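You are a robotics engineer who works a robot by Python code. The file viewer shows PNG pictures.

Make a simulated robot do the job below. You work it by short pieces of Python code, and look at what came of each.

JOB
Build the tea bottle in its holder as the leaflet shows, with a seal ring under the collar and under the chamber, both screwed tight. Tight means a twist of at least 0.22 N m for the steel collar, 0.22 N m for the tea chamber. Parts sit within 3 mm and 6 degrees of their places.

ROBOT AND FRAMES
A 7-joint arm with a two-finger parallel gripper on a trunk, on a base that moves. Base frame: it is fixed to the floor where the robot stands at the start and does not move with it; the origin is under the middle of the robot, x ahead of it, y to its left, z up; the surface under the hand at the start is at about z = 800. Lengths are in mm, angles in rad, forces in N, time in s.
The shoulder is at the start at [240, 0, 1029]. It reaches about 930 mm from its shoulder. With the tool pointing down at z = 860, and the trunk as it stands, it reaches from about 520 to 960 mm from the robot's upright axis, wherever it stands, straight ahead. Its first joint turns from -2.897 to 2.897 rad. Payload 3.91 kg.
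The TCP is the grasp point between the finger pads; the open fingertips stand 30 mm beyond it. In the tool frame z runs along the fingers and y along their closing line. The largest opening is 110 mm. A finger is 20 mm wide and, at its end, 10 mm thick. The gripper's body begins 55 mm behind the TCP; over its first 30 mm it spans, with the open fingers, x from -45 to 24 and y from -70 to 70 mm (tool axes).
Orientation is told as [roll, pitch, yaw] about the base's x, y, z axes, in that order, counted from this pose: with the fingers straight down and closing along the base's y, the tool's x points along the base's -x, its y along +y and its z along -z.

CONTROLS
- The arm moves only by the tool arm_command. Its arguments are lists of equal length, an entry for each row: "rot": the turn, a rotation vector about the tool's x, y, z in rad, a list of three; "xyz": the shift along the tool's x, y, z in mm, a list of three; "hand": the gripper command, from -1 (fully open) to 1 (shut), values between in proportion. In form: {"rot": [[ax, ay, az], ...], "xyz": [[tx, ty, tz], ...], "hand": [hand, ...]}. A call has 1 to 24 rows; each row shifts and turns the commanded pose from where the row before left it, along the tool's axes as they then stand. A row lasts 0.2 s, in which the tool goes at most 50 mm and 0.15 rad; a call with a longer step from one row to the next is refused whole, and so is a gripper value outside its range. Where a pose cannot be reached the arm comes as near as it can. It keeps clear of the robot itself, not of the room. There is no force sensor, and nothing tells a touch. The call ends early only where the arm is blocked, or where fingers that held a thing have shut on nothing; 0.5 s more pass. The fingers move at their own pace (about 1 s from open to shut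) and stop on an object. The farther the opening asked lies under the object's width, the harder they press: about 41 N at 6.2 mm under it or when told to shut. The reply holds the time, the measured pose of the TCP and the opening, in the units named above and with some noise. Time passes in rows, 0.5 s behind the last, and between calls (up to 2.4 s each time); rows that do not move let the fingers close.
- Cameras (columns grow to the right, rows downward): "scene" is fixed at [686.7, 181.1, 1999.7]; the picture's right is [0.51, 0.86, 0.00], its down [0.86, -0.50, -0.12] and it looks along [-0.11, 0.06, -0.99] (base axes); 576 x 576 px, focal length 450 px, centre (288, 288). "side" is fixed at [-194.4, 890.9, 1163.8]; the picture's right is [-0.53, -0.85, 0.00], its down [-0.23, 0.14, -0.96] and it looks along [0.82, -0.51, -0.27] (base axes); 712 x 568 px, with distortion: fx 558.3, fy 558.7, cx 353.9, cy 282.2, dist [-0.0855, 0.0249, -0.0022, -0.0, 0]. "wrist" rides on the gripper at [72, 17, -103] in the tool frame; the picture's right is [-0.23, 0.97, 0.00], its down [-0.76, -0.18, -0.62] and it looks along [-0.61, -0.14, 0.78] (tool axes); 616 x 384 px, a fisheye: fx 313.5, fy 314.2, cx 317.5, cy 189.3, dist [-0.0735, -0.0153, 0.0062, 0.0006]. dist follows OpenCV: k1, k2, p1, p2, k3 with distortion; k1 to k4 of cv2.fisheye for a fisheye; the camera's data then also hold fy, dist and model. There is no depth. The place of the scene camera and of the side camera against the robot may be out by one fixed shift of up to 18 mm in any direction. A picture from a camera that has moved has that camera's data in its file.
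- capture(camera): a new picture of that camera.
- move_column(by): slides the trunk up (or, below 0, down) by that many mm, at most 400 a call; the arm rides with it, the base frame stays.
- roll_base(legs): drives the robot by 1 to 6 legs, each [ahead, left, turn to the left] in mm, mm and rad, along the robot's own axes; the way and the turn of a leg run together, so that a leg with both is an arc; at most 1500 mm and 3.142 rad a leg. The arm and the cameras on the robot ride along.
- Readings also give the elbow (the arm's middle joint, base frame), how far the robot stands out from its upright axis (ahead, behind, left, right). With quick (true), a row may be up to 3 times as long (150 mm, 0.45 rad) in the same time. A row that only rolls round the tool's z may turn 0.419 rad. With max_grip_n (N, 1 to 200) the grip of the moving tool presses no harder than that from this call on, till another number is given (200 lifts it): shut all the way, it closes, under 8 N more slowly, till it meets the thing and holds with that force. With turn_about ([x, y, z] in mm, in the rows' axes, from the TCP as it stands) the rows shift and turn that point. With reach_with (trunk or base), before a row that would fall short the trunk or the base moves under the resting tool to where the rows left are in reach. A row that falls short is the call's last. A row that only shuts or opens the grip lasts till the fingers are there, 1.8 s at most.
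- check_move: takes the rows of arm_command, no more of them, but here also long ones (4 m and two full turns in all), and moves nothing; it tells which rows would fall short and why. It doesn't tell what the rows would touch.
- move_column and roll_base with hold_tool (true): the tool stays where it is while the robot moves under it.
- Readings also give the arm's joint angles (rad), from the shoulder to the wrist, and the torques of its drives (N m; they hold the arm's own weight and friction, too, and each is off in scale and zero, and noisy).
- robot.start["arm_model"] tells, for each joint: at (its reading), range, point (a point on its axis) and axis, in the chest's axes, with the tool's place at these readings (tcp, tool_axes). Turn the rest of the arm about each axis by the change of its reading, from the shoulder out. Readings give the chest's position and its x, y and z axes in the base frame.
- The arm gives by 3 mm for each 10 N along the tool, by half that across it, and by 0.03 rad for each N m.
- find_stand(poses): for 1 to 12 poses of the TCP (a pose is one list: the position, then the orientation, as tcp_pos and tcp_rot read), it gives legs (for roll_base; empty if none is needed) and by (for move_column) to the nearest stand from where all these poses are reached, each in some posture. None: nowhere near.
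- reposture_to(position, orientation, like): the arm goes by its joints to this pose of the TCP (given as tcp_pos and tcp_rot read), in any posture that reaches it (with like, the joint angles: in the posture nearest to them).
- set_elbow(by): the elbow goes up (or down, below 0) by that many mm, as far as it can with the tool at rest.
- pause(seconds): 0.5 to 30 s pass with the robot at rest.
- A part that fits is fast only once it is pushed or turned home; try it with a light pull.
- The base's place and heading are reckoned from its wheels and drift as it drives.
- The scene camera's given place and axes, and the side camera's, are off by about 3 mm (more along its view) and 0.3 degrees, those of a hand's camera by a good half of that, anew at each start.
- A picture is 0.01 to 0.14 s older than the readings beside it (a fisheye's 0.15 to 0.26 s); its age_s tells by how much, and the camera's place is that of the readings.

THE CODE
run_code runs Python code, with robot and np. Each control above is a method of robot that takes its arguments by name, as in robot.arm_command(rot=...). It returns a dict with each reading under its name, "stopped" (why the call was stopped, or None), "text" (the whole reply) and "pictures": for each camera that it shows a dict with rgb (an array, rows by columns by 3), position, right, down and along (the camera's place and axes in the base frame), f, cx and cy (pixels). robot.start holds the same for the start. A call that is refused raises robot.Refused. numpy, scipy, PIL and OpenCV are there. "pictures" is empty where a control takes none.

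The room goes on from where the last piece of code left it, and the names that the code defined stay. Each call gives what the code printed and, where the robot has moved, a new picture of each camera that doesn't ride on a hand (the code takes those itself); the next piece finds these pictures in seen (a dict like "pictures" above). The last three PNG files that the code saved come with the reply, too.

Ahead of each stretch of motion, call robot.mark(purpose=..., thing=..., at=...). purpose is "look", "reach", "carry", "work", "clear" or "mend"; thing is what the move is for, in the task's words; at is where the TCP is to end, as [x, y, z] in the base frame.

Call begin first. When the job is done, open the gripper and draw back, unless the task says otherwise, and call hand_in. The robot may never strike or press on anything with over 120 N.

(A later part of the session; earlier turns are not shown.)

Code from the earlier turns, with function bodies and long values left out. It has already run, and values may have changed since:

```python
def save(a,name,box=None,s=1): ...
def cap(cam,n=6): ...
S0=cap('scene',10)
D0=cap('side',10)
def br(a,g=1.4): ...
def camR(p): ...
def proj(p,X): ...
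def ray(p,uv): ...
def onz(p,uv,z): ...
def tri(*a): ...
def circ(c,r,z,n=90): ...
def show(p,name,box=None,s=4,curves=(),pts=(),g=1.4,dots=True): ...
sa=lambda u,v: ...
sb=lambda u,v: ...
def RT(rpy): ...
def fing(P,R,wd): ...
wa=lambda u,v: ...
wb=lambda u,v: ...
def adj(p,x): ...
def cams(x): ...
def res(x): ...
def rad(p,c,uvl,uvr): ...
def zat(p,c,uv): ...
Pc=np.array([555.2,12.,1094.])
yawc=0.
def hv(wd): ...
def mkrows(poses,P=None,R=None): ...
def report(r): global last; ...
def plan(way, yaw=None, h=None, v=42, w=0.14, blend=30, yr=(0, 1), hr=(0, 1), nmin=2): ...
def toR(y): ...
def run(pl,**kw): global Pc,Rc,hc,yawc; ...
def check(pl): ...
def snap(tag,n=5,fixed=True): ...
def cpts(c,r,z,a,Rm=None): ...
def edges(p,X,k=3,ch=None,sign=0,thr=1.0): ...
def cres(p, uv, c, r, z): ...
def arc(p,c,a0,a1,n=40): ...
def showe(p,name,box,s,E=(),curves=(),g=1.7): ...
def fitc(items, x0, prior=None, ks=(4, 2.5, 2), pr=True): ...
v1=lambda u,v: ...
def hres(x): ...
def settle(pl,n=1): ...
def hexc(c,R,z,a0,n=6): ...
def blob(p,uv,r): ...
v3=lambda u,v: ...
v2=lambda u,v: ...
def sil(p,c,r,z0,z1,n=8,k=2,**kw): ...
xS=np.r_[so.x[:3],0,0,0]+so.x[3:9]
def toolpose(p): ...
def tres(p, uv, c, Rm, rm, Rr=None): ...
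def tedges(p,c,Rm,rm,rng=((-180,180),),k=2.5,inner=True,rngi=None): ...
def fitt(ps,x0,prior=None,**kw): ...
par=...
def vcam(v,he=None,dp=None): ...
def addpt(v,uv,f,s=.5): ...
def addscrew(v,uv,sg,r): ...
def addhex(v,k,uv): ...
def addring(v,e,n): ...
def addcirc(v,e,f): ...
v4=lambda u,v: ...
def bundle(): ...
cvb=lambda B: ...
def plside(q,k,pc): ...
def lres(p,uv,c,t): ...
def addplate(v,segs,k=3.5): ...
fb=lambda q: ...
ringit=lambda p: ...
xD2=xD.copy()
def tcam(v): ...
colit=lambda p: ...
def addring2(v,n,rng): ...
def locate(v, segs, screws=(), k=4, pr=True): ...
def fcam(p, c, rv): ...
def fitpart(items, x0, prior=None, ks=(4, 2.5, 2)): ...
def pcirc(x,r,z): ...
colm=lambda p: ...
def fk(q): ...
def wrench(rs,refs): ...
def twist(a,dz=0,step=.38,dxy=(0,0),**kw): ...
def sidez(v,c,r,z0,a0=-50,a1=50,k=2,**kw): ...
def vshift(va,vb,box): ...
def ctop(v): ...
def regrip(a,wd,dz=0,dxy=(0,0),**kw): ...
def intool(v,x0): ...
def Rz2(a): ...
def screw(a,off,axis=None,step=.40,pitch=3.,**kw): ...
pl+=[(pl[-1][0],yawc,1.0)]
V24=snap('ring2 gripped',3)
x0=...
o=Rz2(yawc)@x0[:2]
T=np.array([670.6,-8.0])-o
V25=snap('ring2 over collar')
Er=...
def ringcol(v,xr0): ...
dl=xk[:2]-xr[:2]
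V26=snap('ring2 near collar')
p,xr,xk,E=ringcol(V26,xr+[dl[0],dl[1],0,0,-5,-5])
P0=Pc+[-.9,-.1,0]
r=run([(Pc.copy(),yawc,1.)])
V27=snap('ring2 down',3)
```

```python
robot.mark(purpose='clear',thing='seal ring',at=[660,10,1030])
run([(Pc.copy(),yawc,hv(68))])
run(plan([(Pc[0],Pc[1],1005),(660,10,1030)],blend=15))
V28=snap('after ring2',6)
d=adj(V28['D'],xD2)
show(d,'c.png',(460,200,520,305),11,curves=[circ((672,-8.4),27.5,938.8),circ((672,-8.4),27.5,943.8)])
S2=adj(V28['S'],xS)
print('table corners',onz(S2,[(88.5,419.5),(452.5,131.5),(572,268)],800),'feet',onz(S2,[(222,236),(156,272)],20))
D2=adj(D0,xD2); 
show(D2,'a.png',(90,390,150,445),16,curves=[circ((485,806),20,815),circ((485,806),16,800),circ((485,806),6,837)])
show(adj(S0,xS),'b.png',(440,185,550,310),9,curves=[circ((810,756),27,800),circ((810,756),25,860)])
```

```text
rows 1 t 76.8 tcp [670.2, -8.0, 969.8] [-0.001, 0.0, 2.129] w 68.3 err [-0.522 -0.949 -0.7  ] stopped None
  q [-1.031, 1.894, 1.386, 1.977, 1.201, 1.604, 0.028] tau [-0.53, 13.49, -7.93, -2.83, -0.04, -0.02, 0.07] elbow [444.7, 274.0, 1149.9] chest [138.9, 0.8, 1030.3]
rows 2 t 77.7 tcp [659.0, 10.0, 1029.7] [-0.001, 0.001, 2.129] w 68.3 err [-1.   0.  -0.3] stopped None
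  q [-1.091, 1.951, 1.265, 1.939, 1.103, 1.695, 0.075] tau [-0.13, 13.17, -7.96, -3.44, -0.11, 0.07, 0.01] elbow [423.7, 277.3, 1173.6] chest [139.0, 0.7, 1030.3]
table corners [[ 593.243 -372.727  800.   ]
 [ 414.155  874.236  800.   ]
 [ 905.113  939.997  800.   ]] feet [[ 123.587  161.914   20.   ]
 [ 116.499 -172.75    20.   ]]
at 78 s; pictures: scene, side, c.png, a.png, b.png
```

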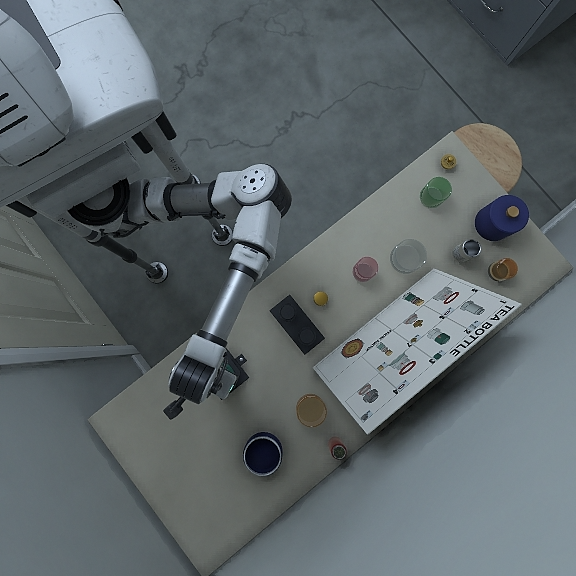

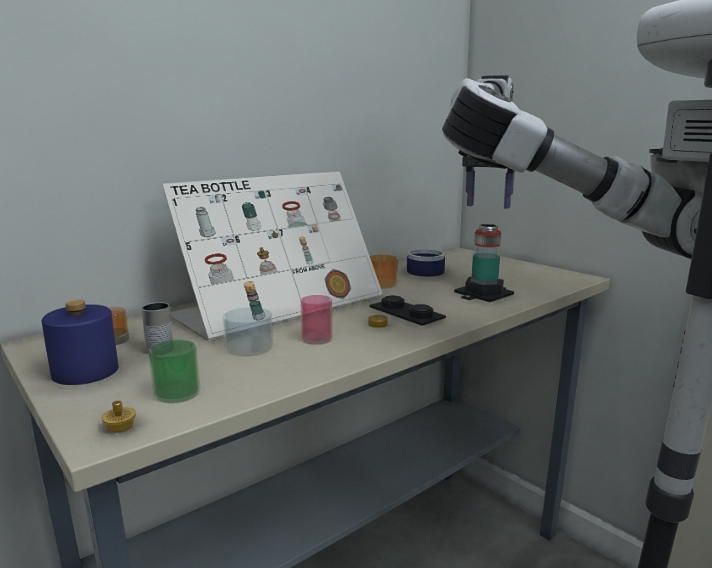

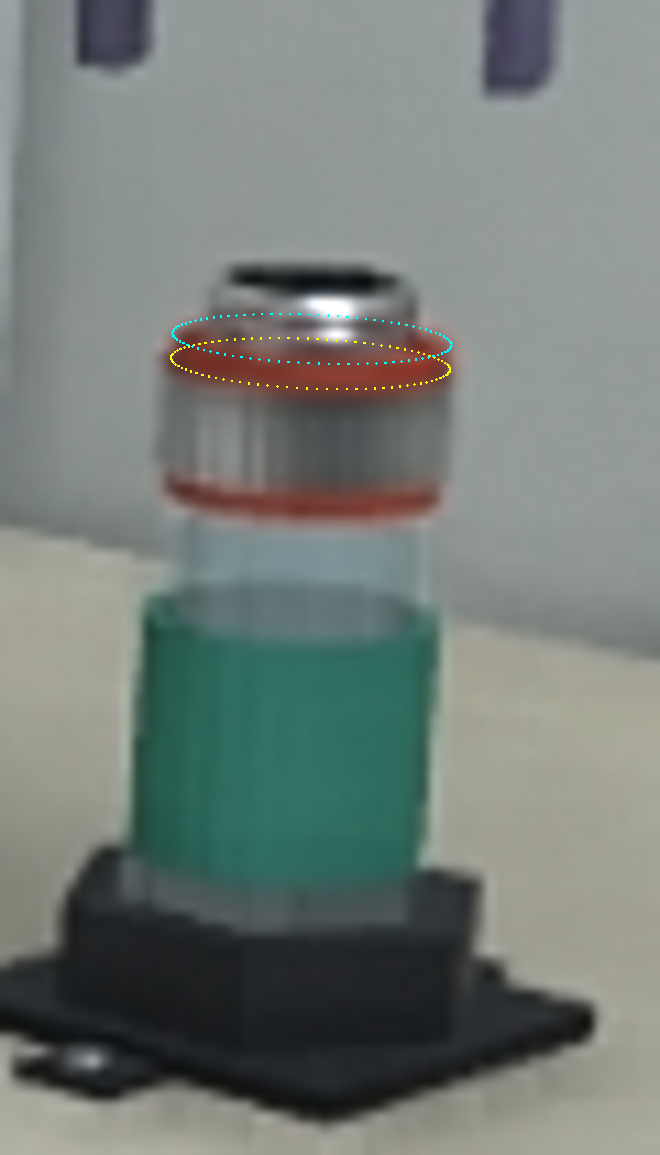

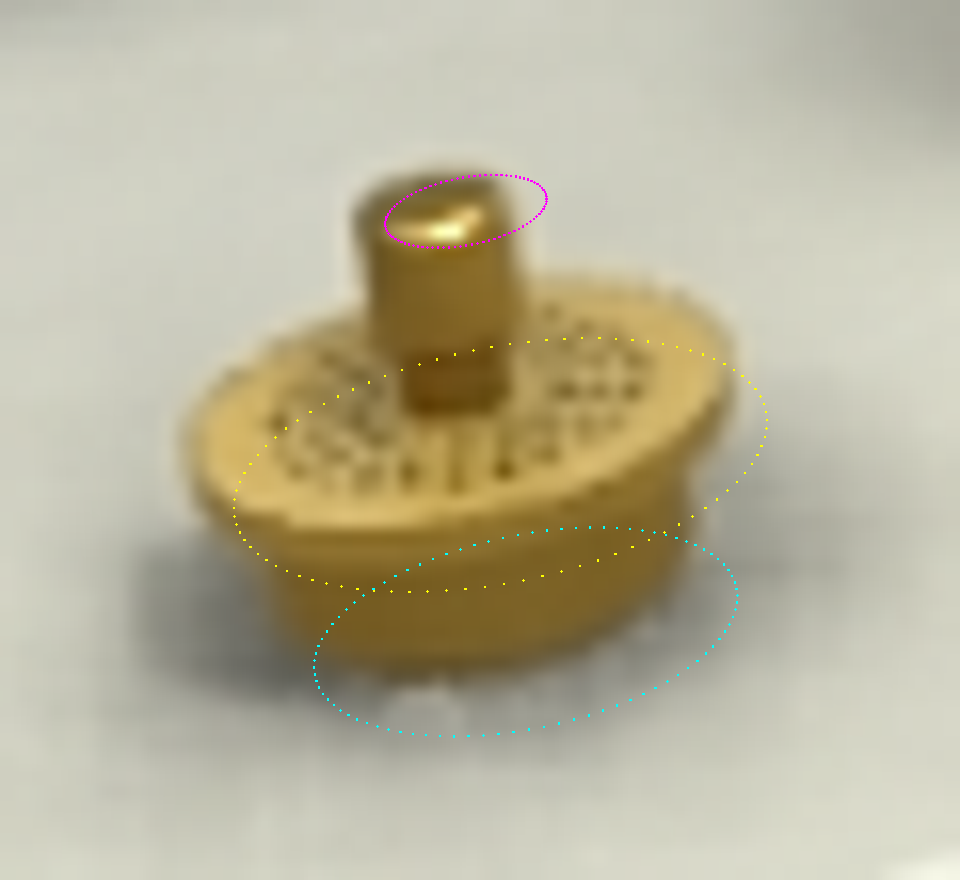

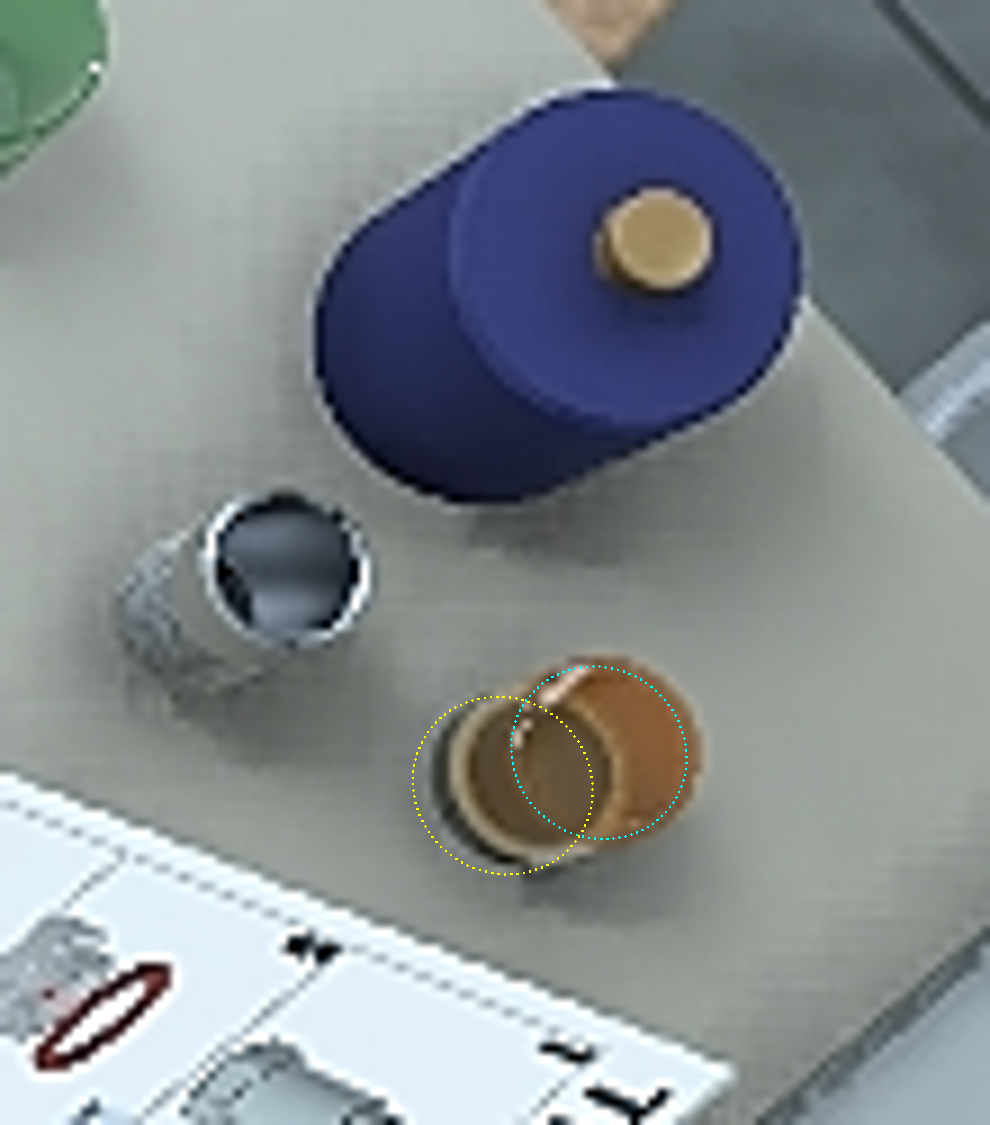

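```python
robot.mark(purpose='reach',thing='strainer',at=[487,808,850])
r=robot.roll_base(legs=[[10,450,0]]); print(r['text']); report(r)
```

```text
time: 81.7
tcp_pos: [668.8, 456.5, 1027.9]
tcp_rot: [-0.001, 0.0, 2.129]
grip_width: 68.3
joint angles: [-1.091, 1.951, 1.265, 1.937, 1.103, 1.696, 0.075]
joint torques: [-0.35, 13.22, -8.05, -3.04, -0.02, -0.01, 0.04]
elbow: [432.0, 727.9, 1170.9]
trunk travel left (down, up): [-545.0, 138.0]
robot x, y, heading: [9.3, 448.5, -0.002]
stands out: [718.0, 340.0, 349.0, 340.0]
chest position: [149.9, 448.3, 1029.4]
chest axes: [[1.0, -0.0005, -0.0001], [0.0005, 1.0, 0.0002], [0.0001, -0.0002, 1.0]]
t 81.7 tcp [668.8, 456.5, 1027.9] [-0.001, 0.0, 2.129] w 68.3 err [  8.8 446.5  -2.1] stopped None
  q [-1.091, 1.951, 1.265, 1.937, 1.103, 1.696, 0.075] tau [-0.35, 13.22, -8.05, -3.04, -0.02, -0.01, 0.04] elbow [432.0, 727.9, 1170.9] chest [149.9, 448.3, 1029.4]
at 82 s; pictures: scene, side
```

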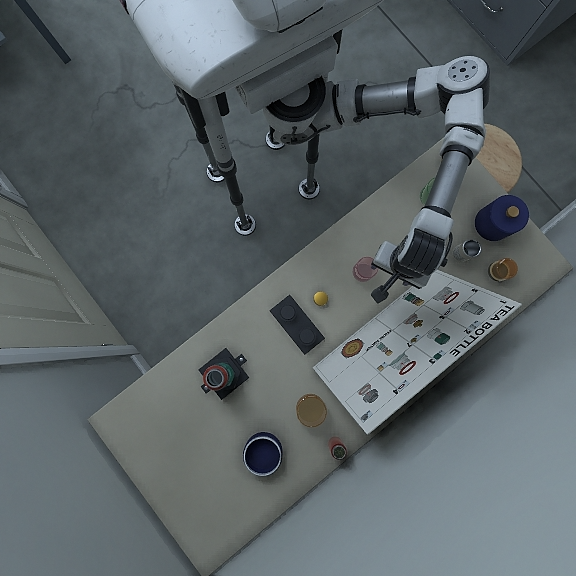

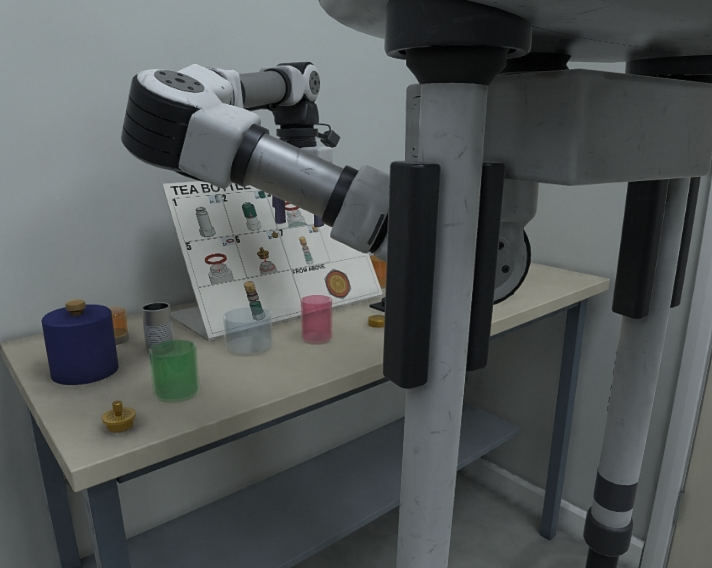

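```python
Pc=np.array([669.8,457.3,1028.7])
pl=plan([(487,808,965),(487,808,880)],yaw=2.5,h=hv(40),blend=60); check(pl)
print(robot.check_move(**mkrows([(np.array(p_),toR(y),0) for p_,y in [((487,808,965),2.5),((487,808,845),2.5),((487,808,950),2.5),((620,400,1010),2.6),((672,-8,1030),2.8),((672,-8,985),2.8),((672,-8,1040),2.8),((680,500,1000),3),((810,761,980),3.2),((810,761,850),3.2),((810,761,980),3.2),((680,600,1000),3.4),((672,-8,1060),4.4)]]))['text'])
V29=snap('leaflet',5,False)
show(V29['W'],'a.png',None,2.4,g=1.4)
```

```text
13 every row is in reach
every row is in reach
at 82 s; pictures: scene, side, a.png
```

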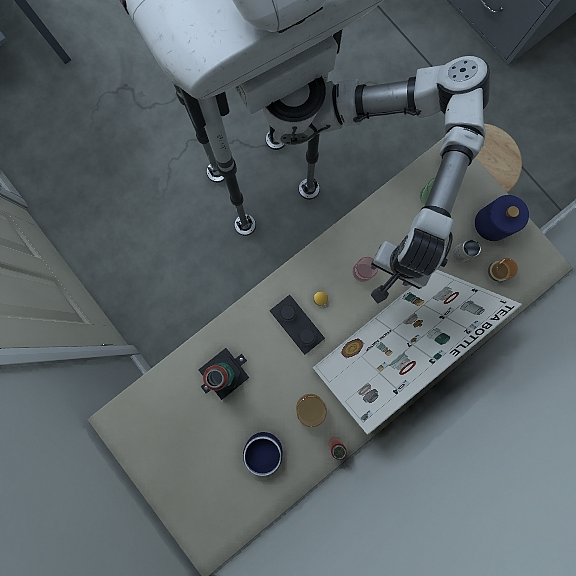

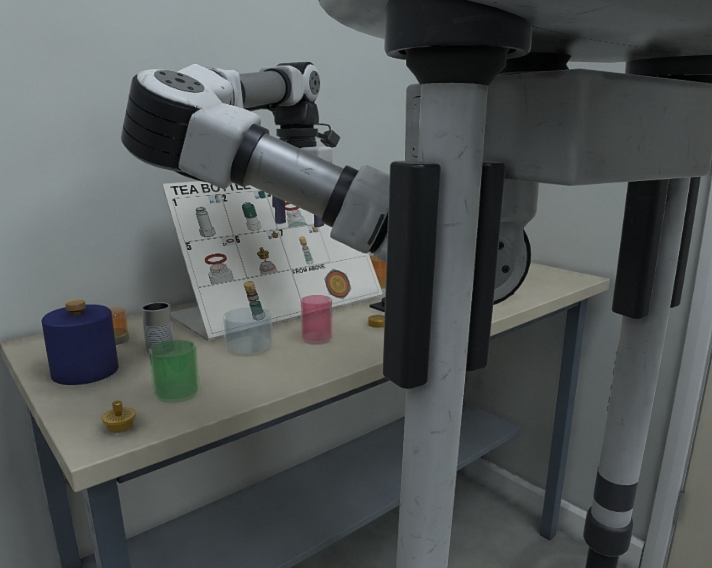

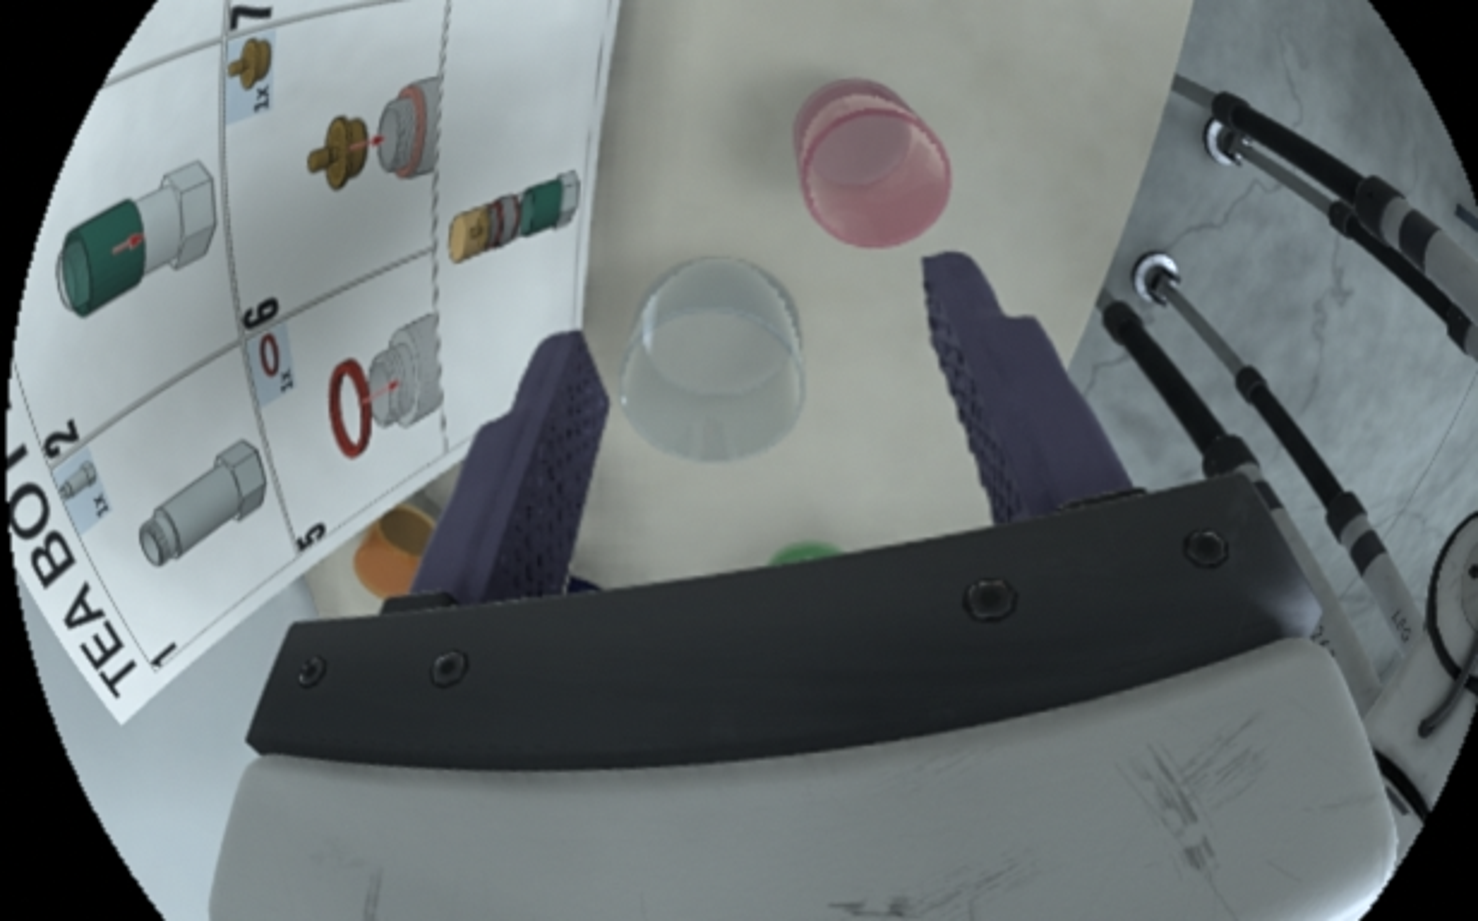

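```python
run(pl)
report(robot.pause(seconds=0.5))
V30=snap('over strainer')
p=vcam(V30)
stc=lambda c,z=800:[circ(c,20.5,z+17),circ(c,16,z),circ(c,6,z+34)]
show(p,'a.png',(200,20,440,220),5,curves=stc((487,808)),g=1.4)
show(adj(V30['D'],xD2),'b.png',(50,300,200,450),7,curves=stc((487,808))+fing(np.array(last['tcp_pos']),RT(last['tcp_rot']),last['grip_width']+2))
save(np.rot90(br(V29['W']['rgb'])[20:130,90:260],-1),'c.png',None,7)
```

```text
rows 13 t 84.9 tcp [486.3, 807.0, 879.1] [0.001, 0.002, 2.497] w 39.3 err [-0.7 -1.  -0.9] stopped None
  q [-2.026, 1.681, 1.487, 2.056, 1.433, 1.593, 0.607] tau [-0.09, 13.95, -8.3, -0.78, -0.24, 0.07, 0.11] elbow [125.3, 784.7, 1071.3] chest [149.7, 448.6, 1029.0]
t 85.4 tcp [486.4, 807.0, 879.1] [0.001, 0.002, 2.497] w 39.3 err [-0.6 -1.  -0.9] stopped None
  q [-2.026, 1.681, 1.485, 2.056, 1.433, 1.593, 0.607] tau [-0.6, 14.01, -8.88, -0.94, -0.09, -0.03, 0.06] elbow [125.3, 784.7, 1071.3] chest [149.8, 448.7, 1029.0]
at 85 s; pictures: scene, side, a.png, b.png, c.png
```

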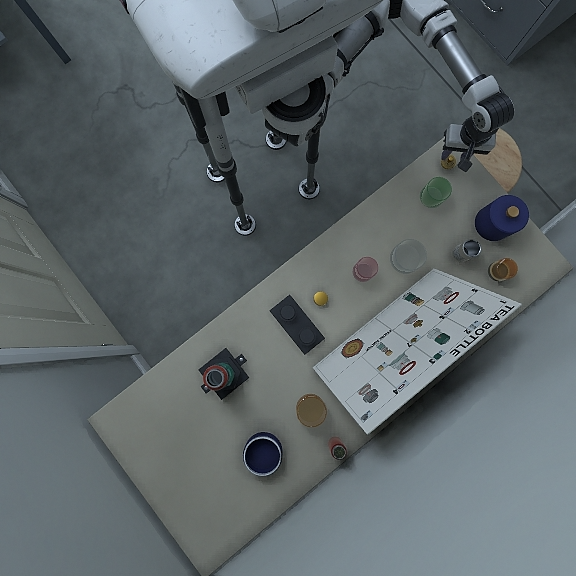

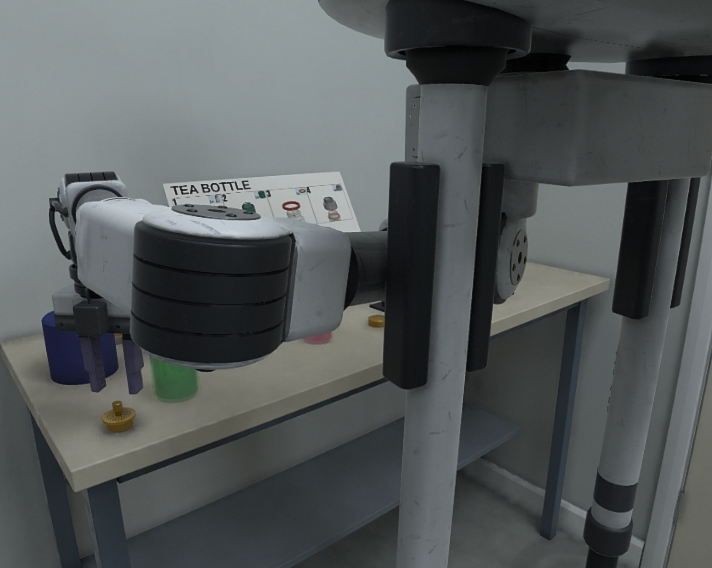

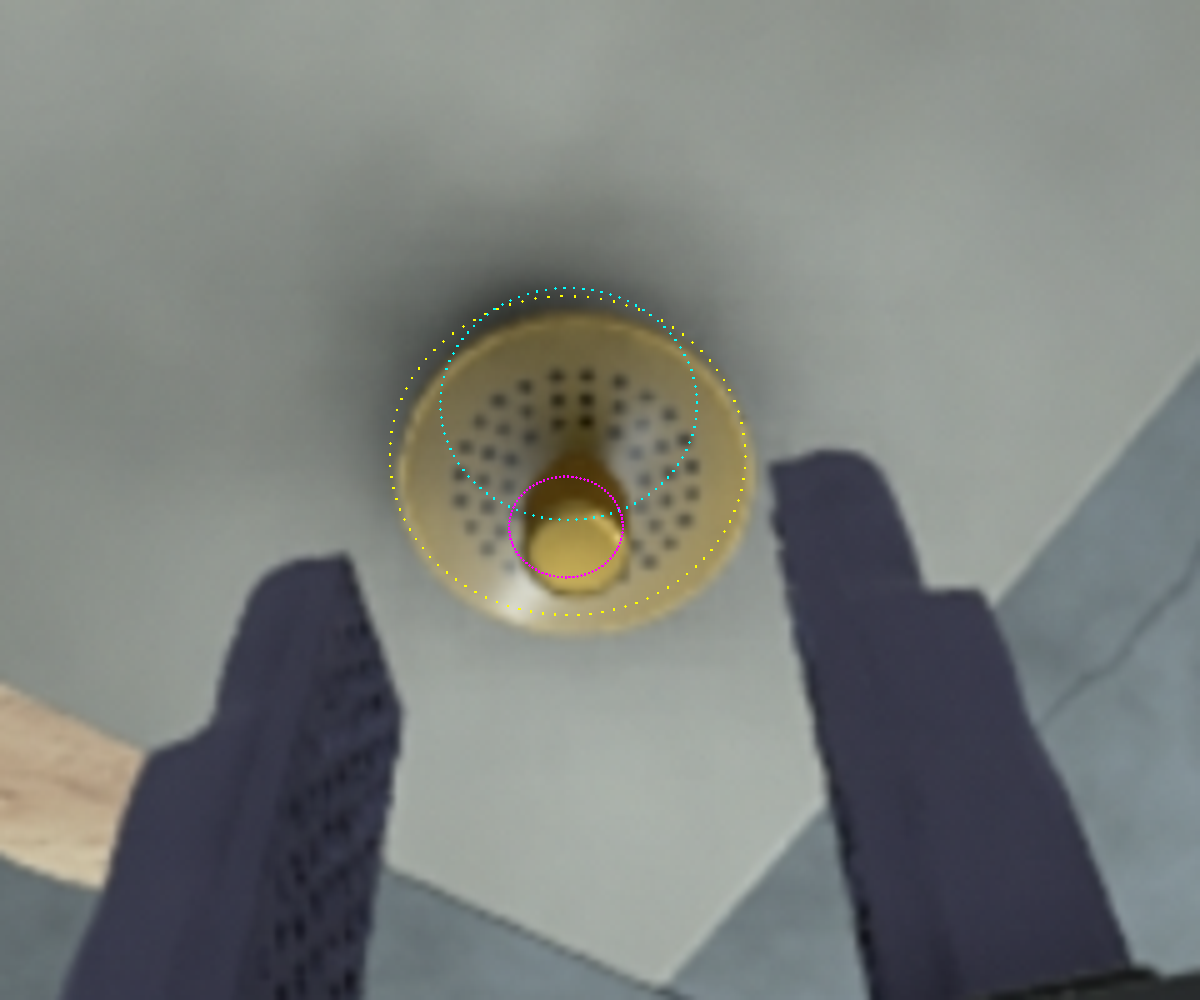

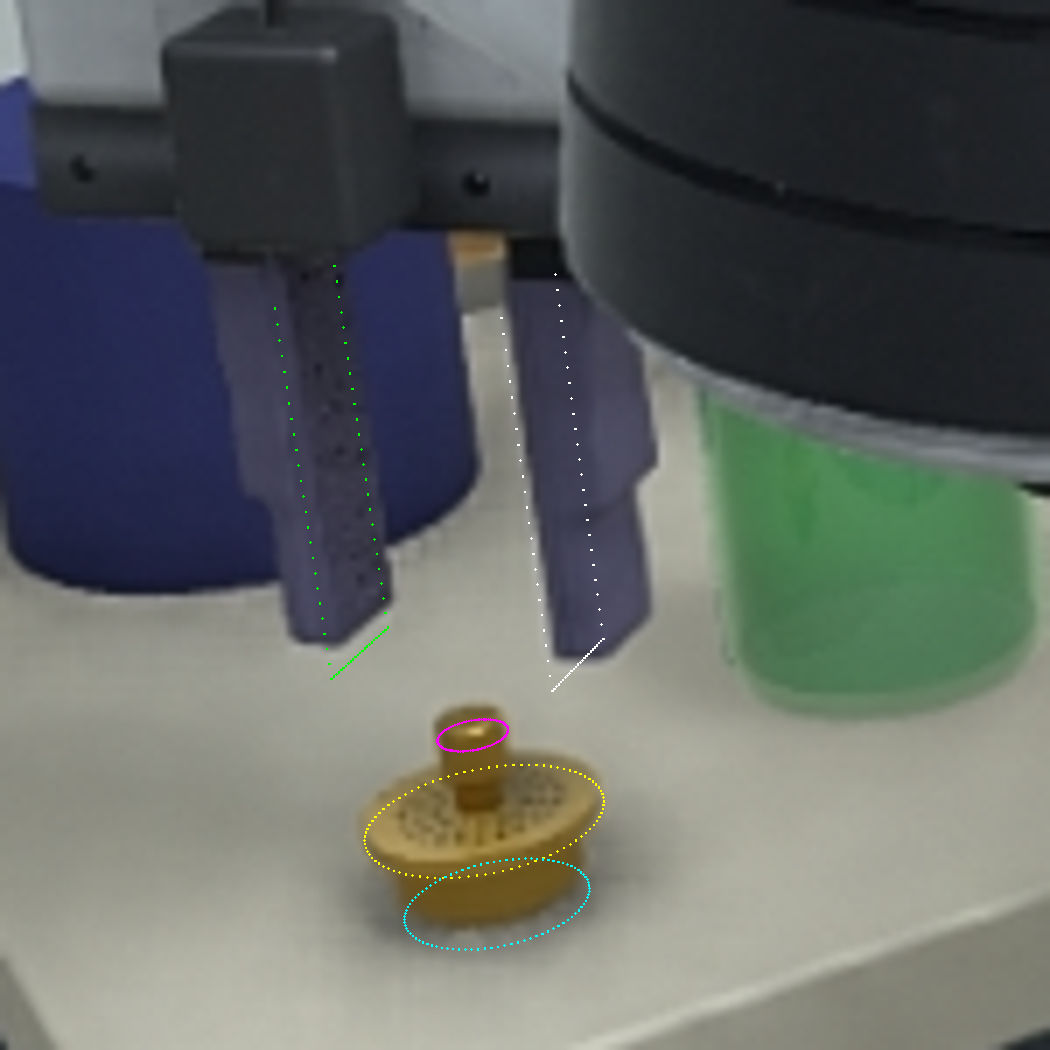

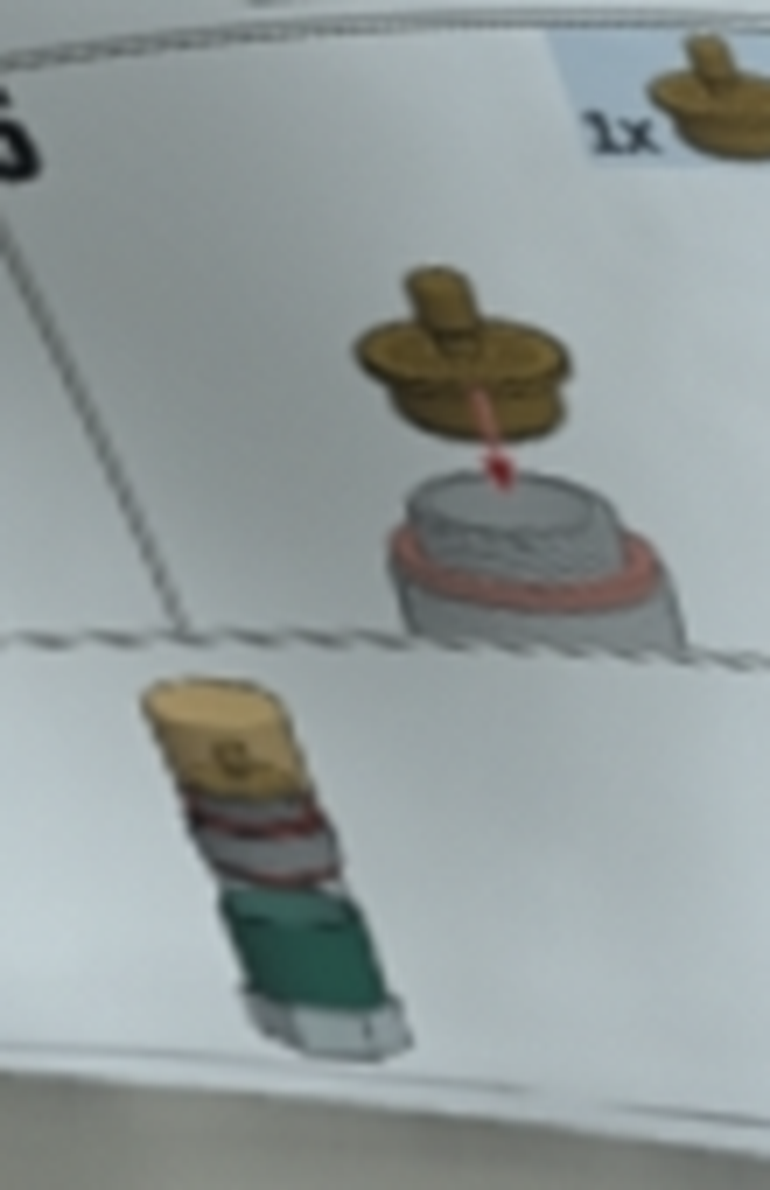

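```python
ych=dict(ch=[1,0,-1])
d=adj(V30['D'],xD2+[0,0,-4.5,0,0,0])
xd,Ed=fitc([(d,lambda x:(x[:2],x[2],x[3]),95,150,ych),(d,lambda x:(x[:2],x[2],x[3]),210,265,ych),(d,lambda x:(x[:2],x[2],x[3]),-60,60,dict(ch=[1,1,0],ks=.6)),(d,lambda x:(x[:2],x[4],x[5]),-70,70,ych),(d,lambda x:(x[:2],x[6],x[7]),90,270,ych)],[487,809,20.3,815,15.5,800,6,832],prior=lambda x:[(x[5]-800)*10,(x[0]-486)*1],ks=(3,2,1.5))
xw,Ew=fitc([(p,lambda x:(x[:2],x[2],x[3]),-180,180,ych)],[484.5,808.5,20.4,815],prior=lambda x:[(x[3]-xd[3])*10],ks=(4,3,2))
showe(p,'a.png',(260,60,380,170),8,Ew,curves=[circ(xw,6,xd[7])])
showe(d,'b.png',(90,390,150,445),14,Ed,curves=[circ(xd,xd[2],xd[3]),circ(xd,xd[4],800),circ(xd,xd[6],xd[7]),circ(xd,xd[6],821)])
```

```text
[486.059 808.364  20.053 816.191  14.184 800.001   5.239 832.579] med [(11, 0.01), (11, 0.01), (24, 0.01), (28, 0.1), (36, 0.05)]
[484.501 809.581  20.933 816.191] med [(72, 0.19)]
at 85 s; pictures: a.png, b.png
```

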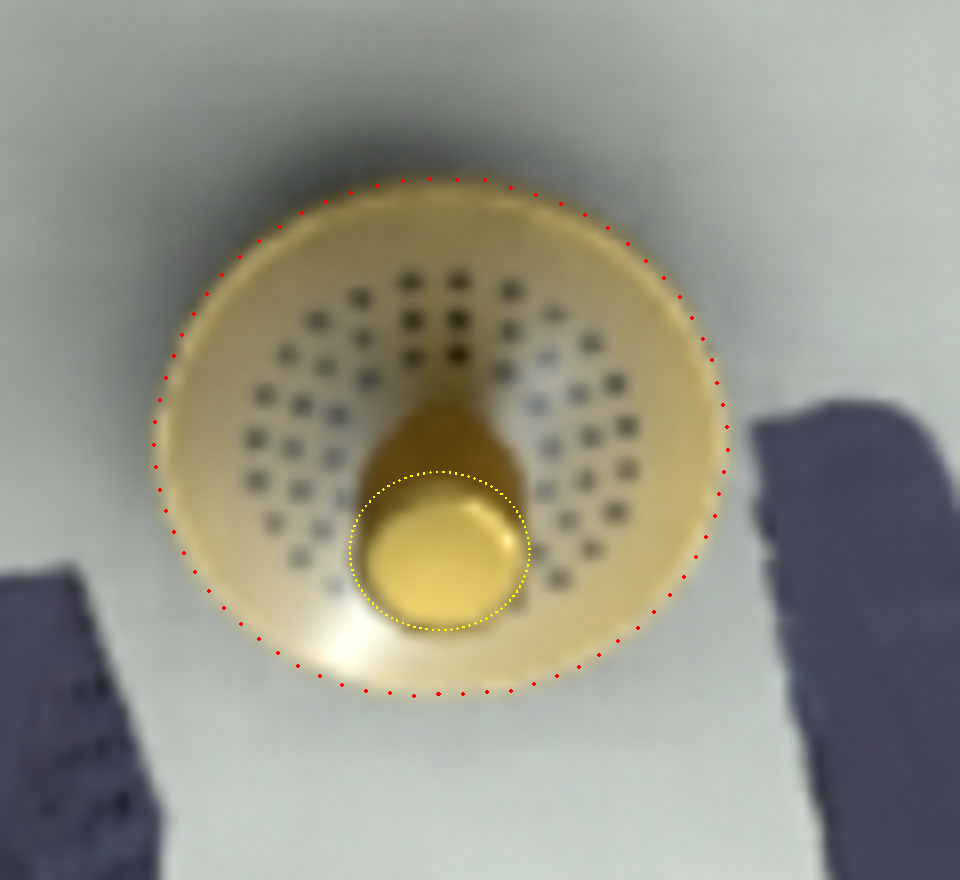

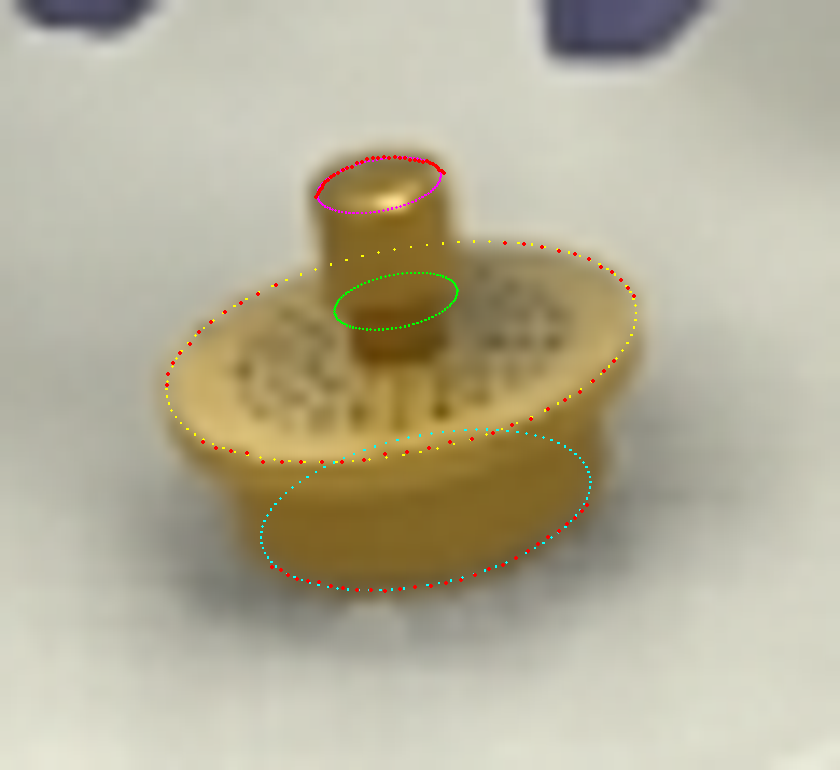

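```python
robot.mark(purpose='reach',thing='strainer',at=[484.1,810.1,849])
pl=plan([(484.5,810.7,849.5)],h=hv(26),v=16); pl+=[(pl[-1][0],yawc,1.0)]
r=run(pl,max_grip_n=22)
V31=snap('strainer gripped',4)
pt=tcam(V31)
xs0,E=fitc([(pt,lambda x:(x[:2],20.93,x[2]),-60,60,ych),(pt,lambda x:(x[:2],20.93,x[2]),170,200,ych)],[0,0,-33.5],prior=lambda x:[(x[2]+33.5)*.5],ks=(5,3,2))
showe(pt,'a.png',(230,50,410,220),6,E,g=1.4)
show(adj(V31['D'],xD2),'b.png',(70,350,170,450),9)
```

```text
rows 3 t 87.3 tcp [484.3, 809.8, 850.3] [0.003, 0.002, 2.497] w 10.6 err [-0.2 -0.9  0.8] stopped None
  q [-2.03, 1.648, 1.545, 2.059, 1.489, 1.559, 0.613] tau [-0.47, 13.94, -8.73, -0.17, -0.02, -0.04, 0.06] elbow [121.0, 785.9, 1058.5] chest [149.8, 448.7, 1029.0]
[ -0.447   0.425 -32.219] med [(24, 0.63), (5, 0.28)]
at 87 s; pictures: scene, side, a.png, b.png
```

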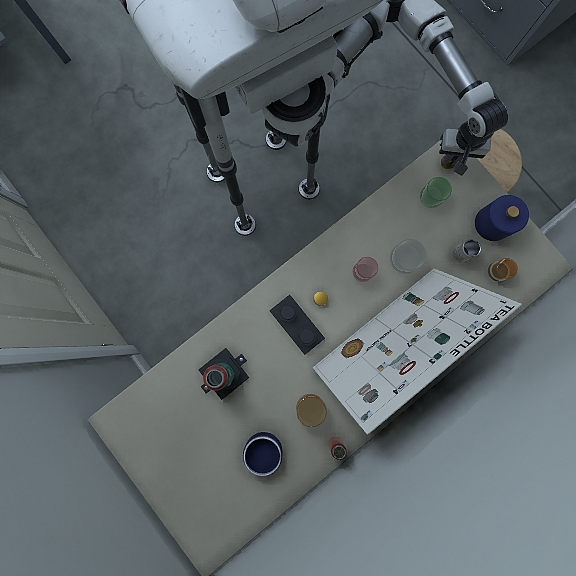

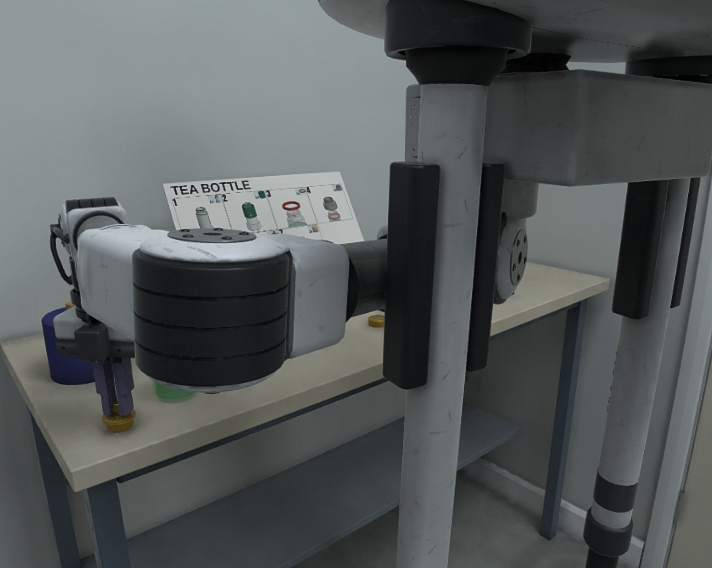

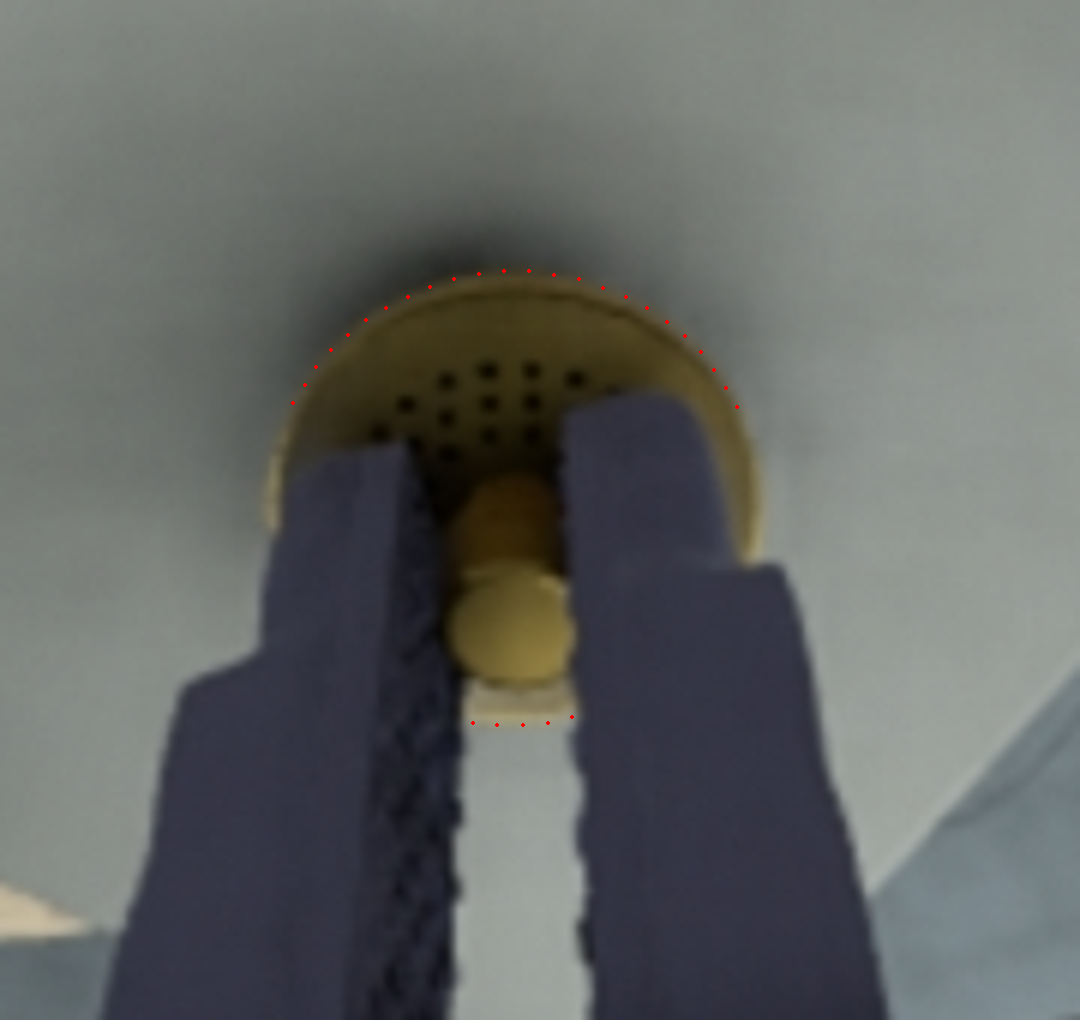

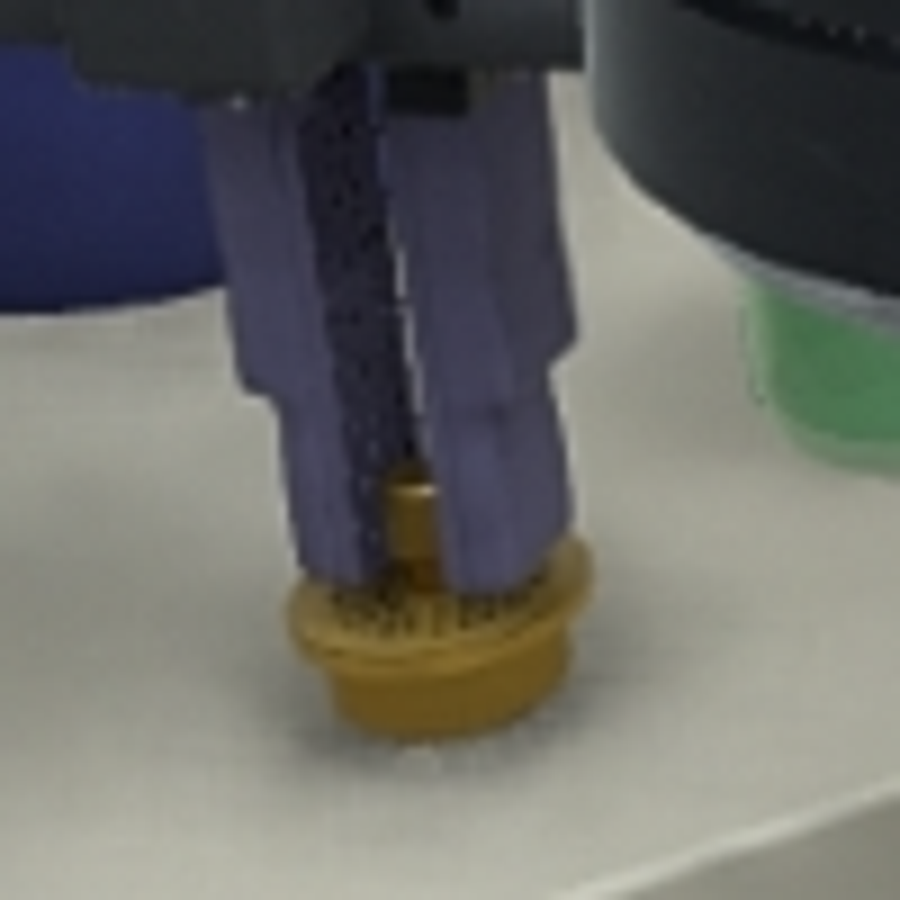

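```python
robot.mark(purpose='carry',thing='strainer',at=[672,-8,993])
pl=plan([(484.5,810.7,975),(640,450,1020),(671,-8,1034),(671,-8,1014)],yaw=2.85,blend=[50,200,17]); check(pl)
assert len(pl)<=28
pl=plan([(484.5,810.7,975),(640,450,1020),(671,-8,1034),(671,-8,1014)],yaw=2.85,blend=[50,200,17],v=46); print(len(pl))
run(pl)
report(robot.pause(seconds=0.5))
V32=snap('strainer over collar')
p=vcam(V32)
def plc():
    out=[]
    for k in range(4):
        c,t=plside(par,k,p['position']); out.append(c+np.linspace(-46,46,25)[:,None]*t)
    return np.concatenate(out)
show(p,'a.png',(200,0,440,210),5,curves=[plc(),circ((672,-8.4),27.5,943.8),circ((672,-8.4),17.33,955.5)],g=1.6)
```

```text
25 every row is in reach
23
rows 23 t 92.3 tcp [669.9, -8.3, 1015.7] [0.0, 0.002, 2.852] w 10.6 err [-1.1 -0.3  1.7] stopped None
  q [0.244, 1.948, 1.606, 1.11, 1.218, 1.707, -1.082] tau [-0.43, 19.23, -7.43, -2.02, 0.09, -0.04, -0.02] elbow [566.2, 332.4, 1160.3] chest [149.8, 448.7, 1029.0]
t 92.8 tcp [670.1, -8.1, 1015.9] [0.0, 0.002, 2.85] w 10.6 err [-0.9 -0.1  1.9] stopped None
  q [0.243, 1.948, 1.604, 1.114, 1.218, 1.703, -1.082] tau [-0.62, 19.5, -7.73, -2.3, -0.07, -0.04, 0.05] elbow [565.0, 331.7, 1160.6] chest [149.8, 448.7, 1028.9]
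at 93 s; pictures: scene, side, a.png
```

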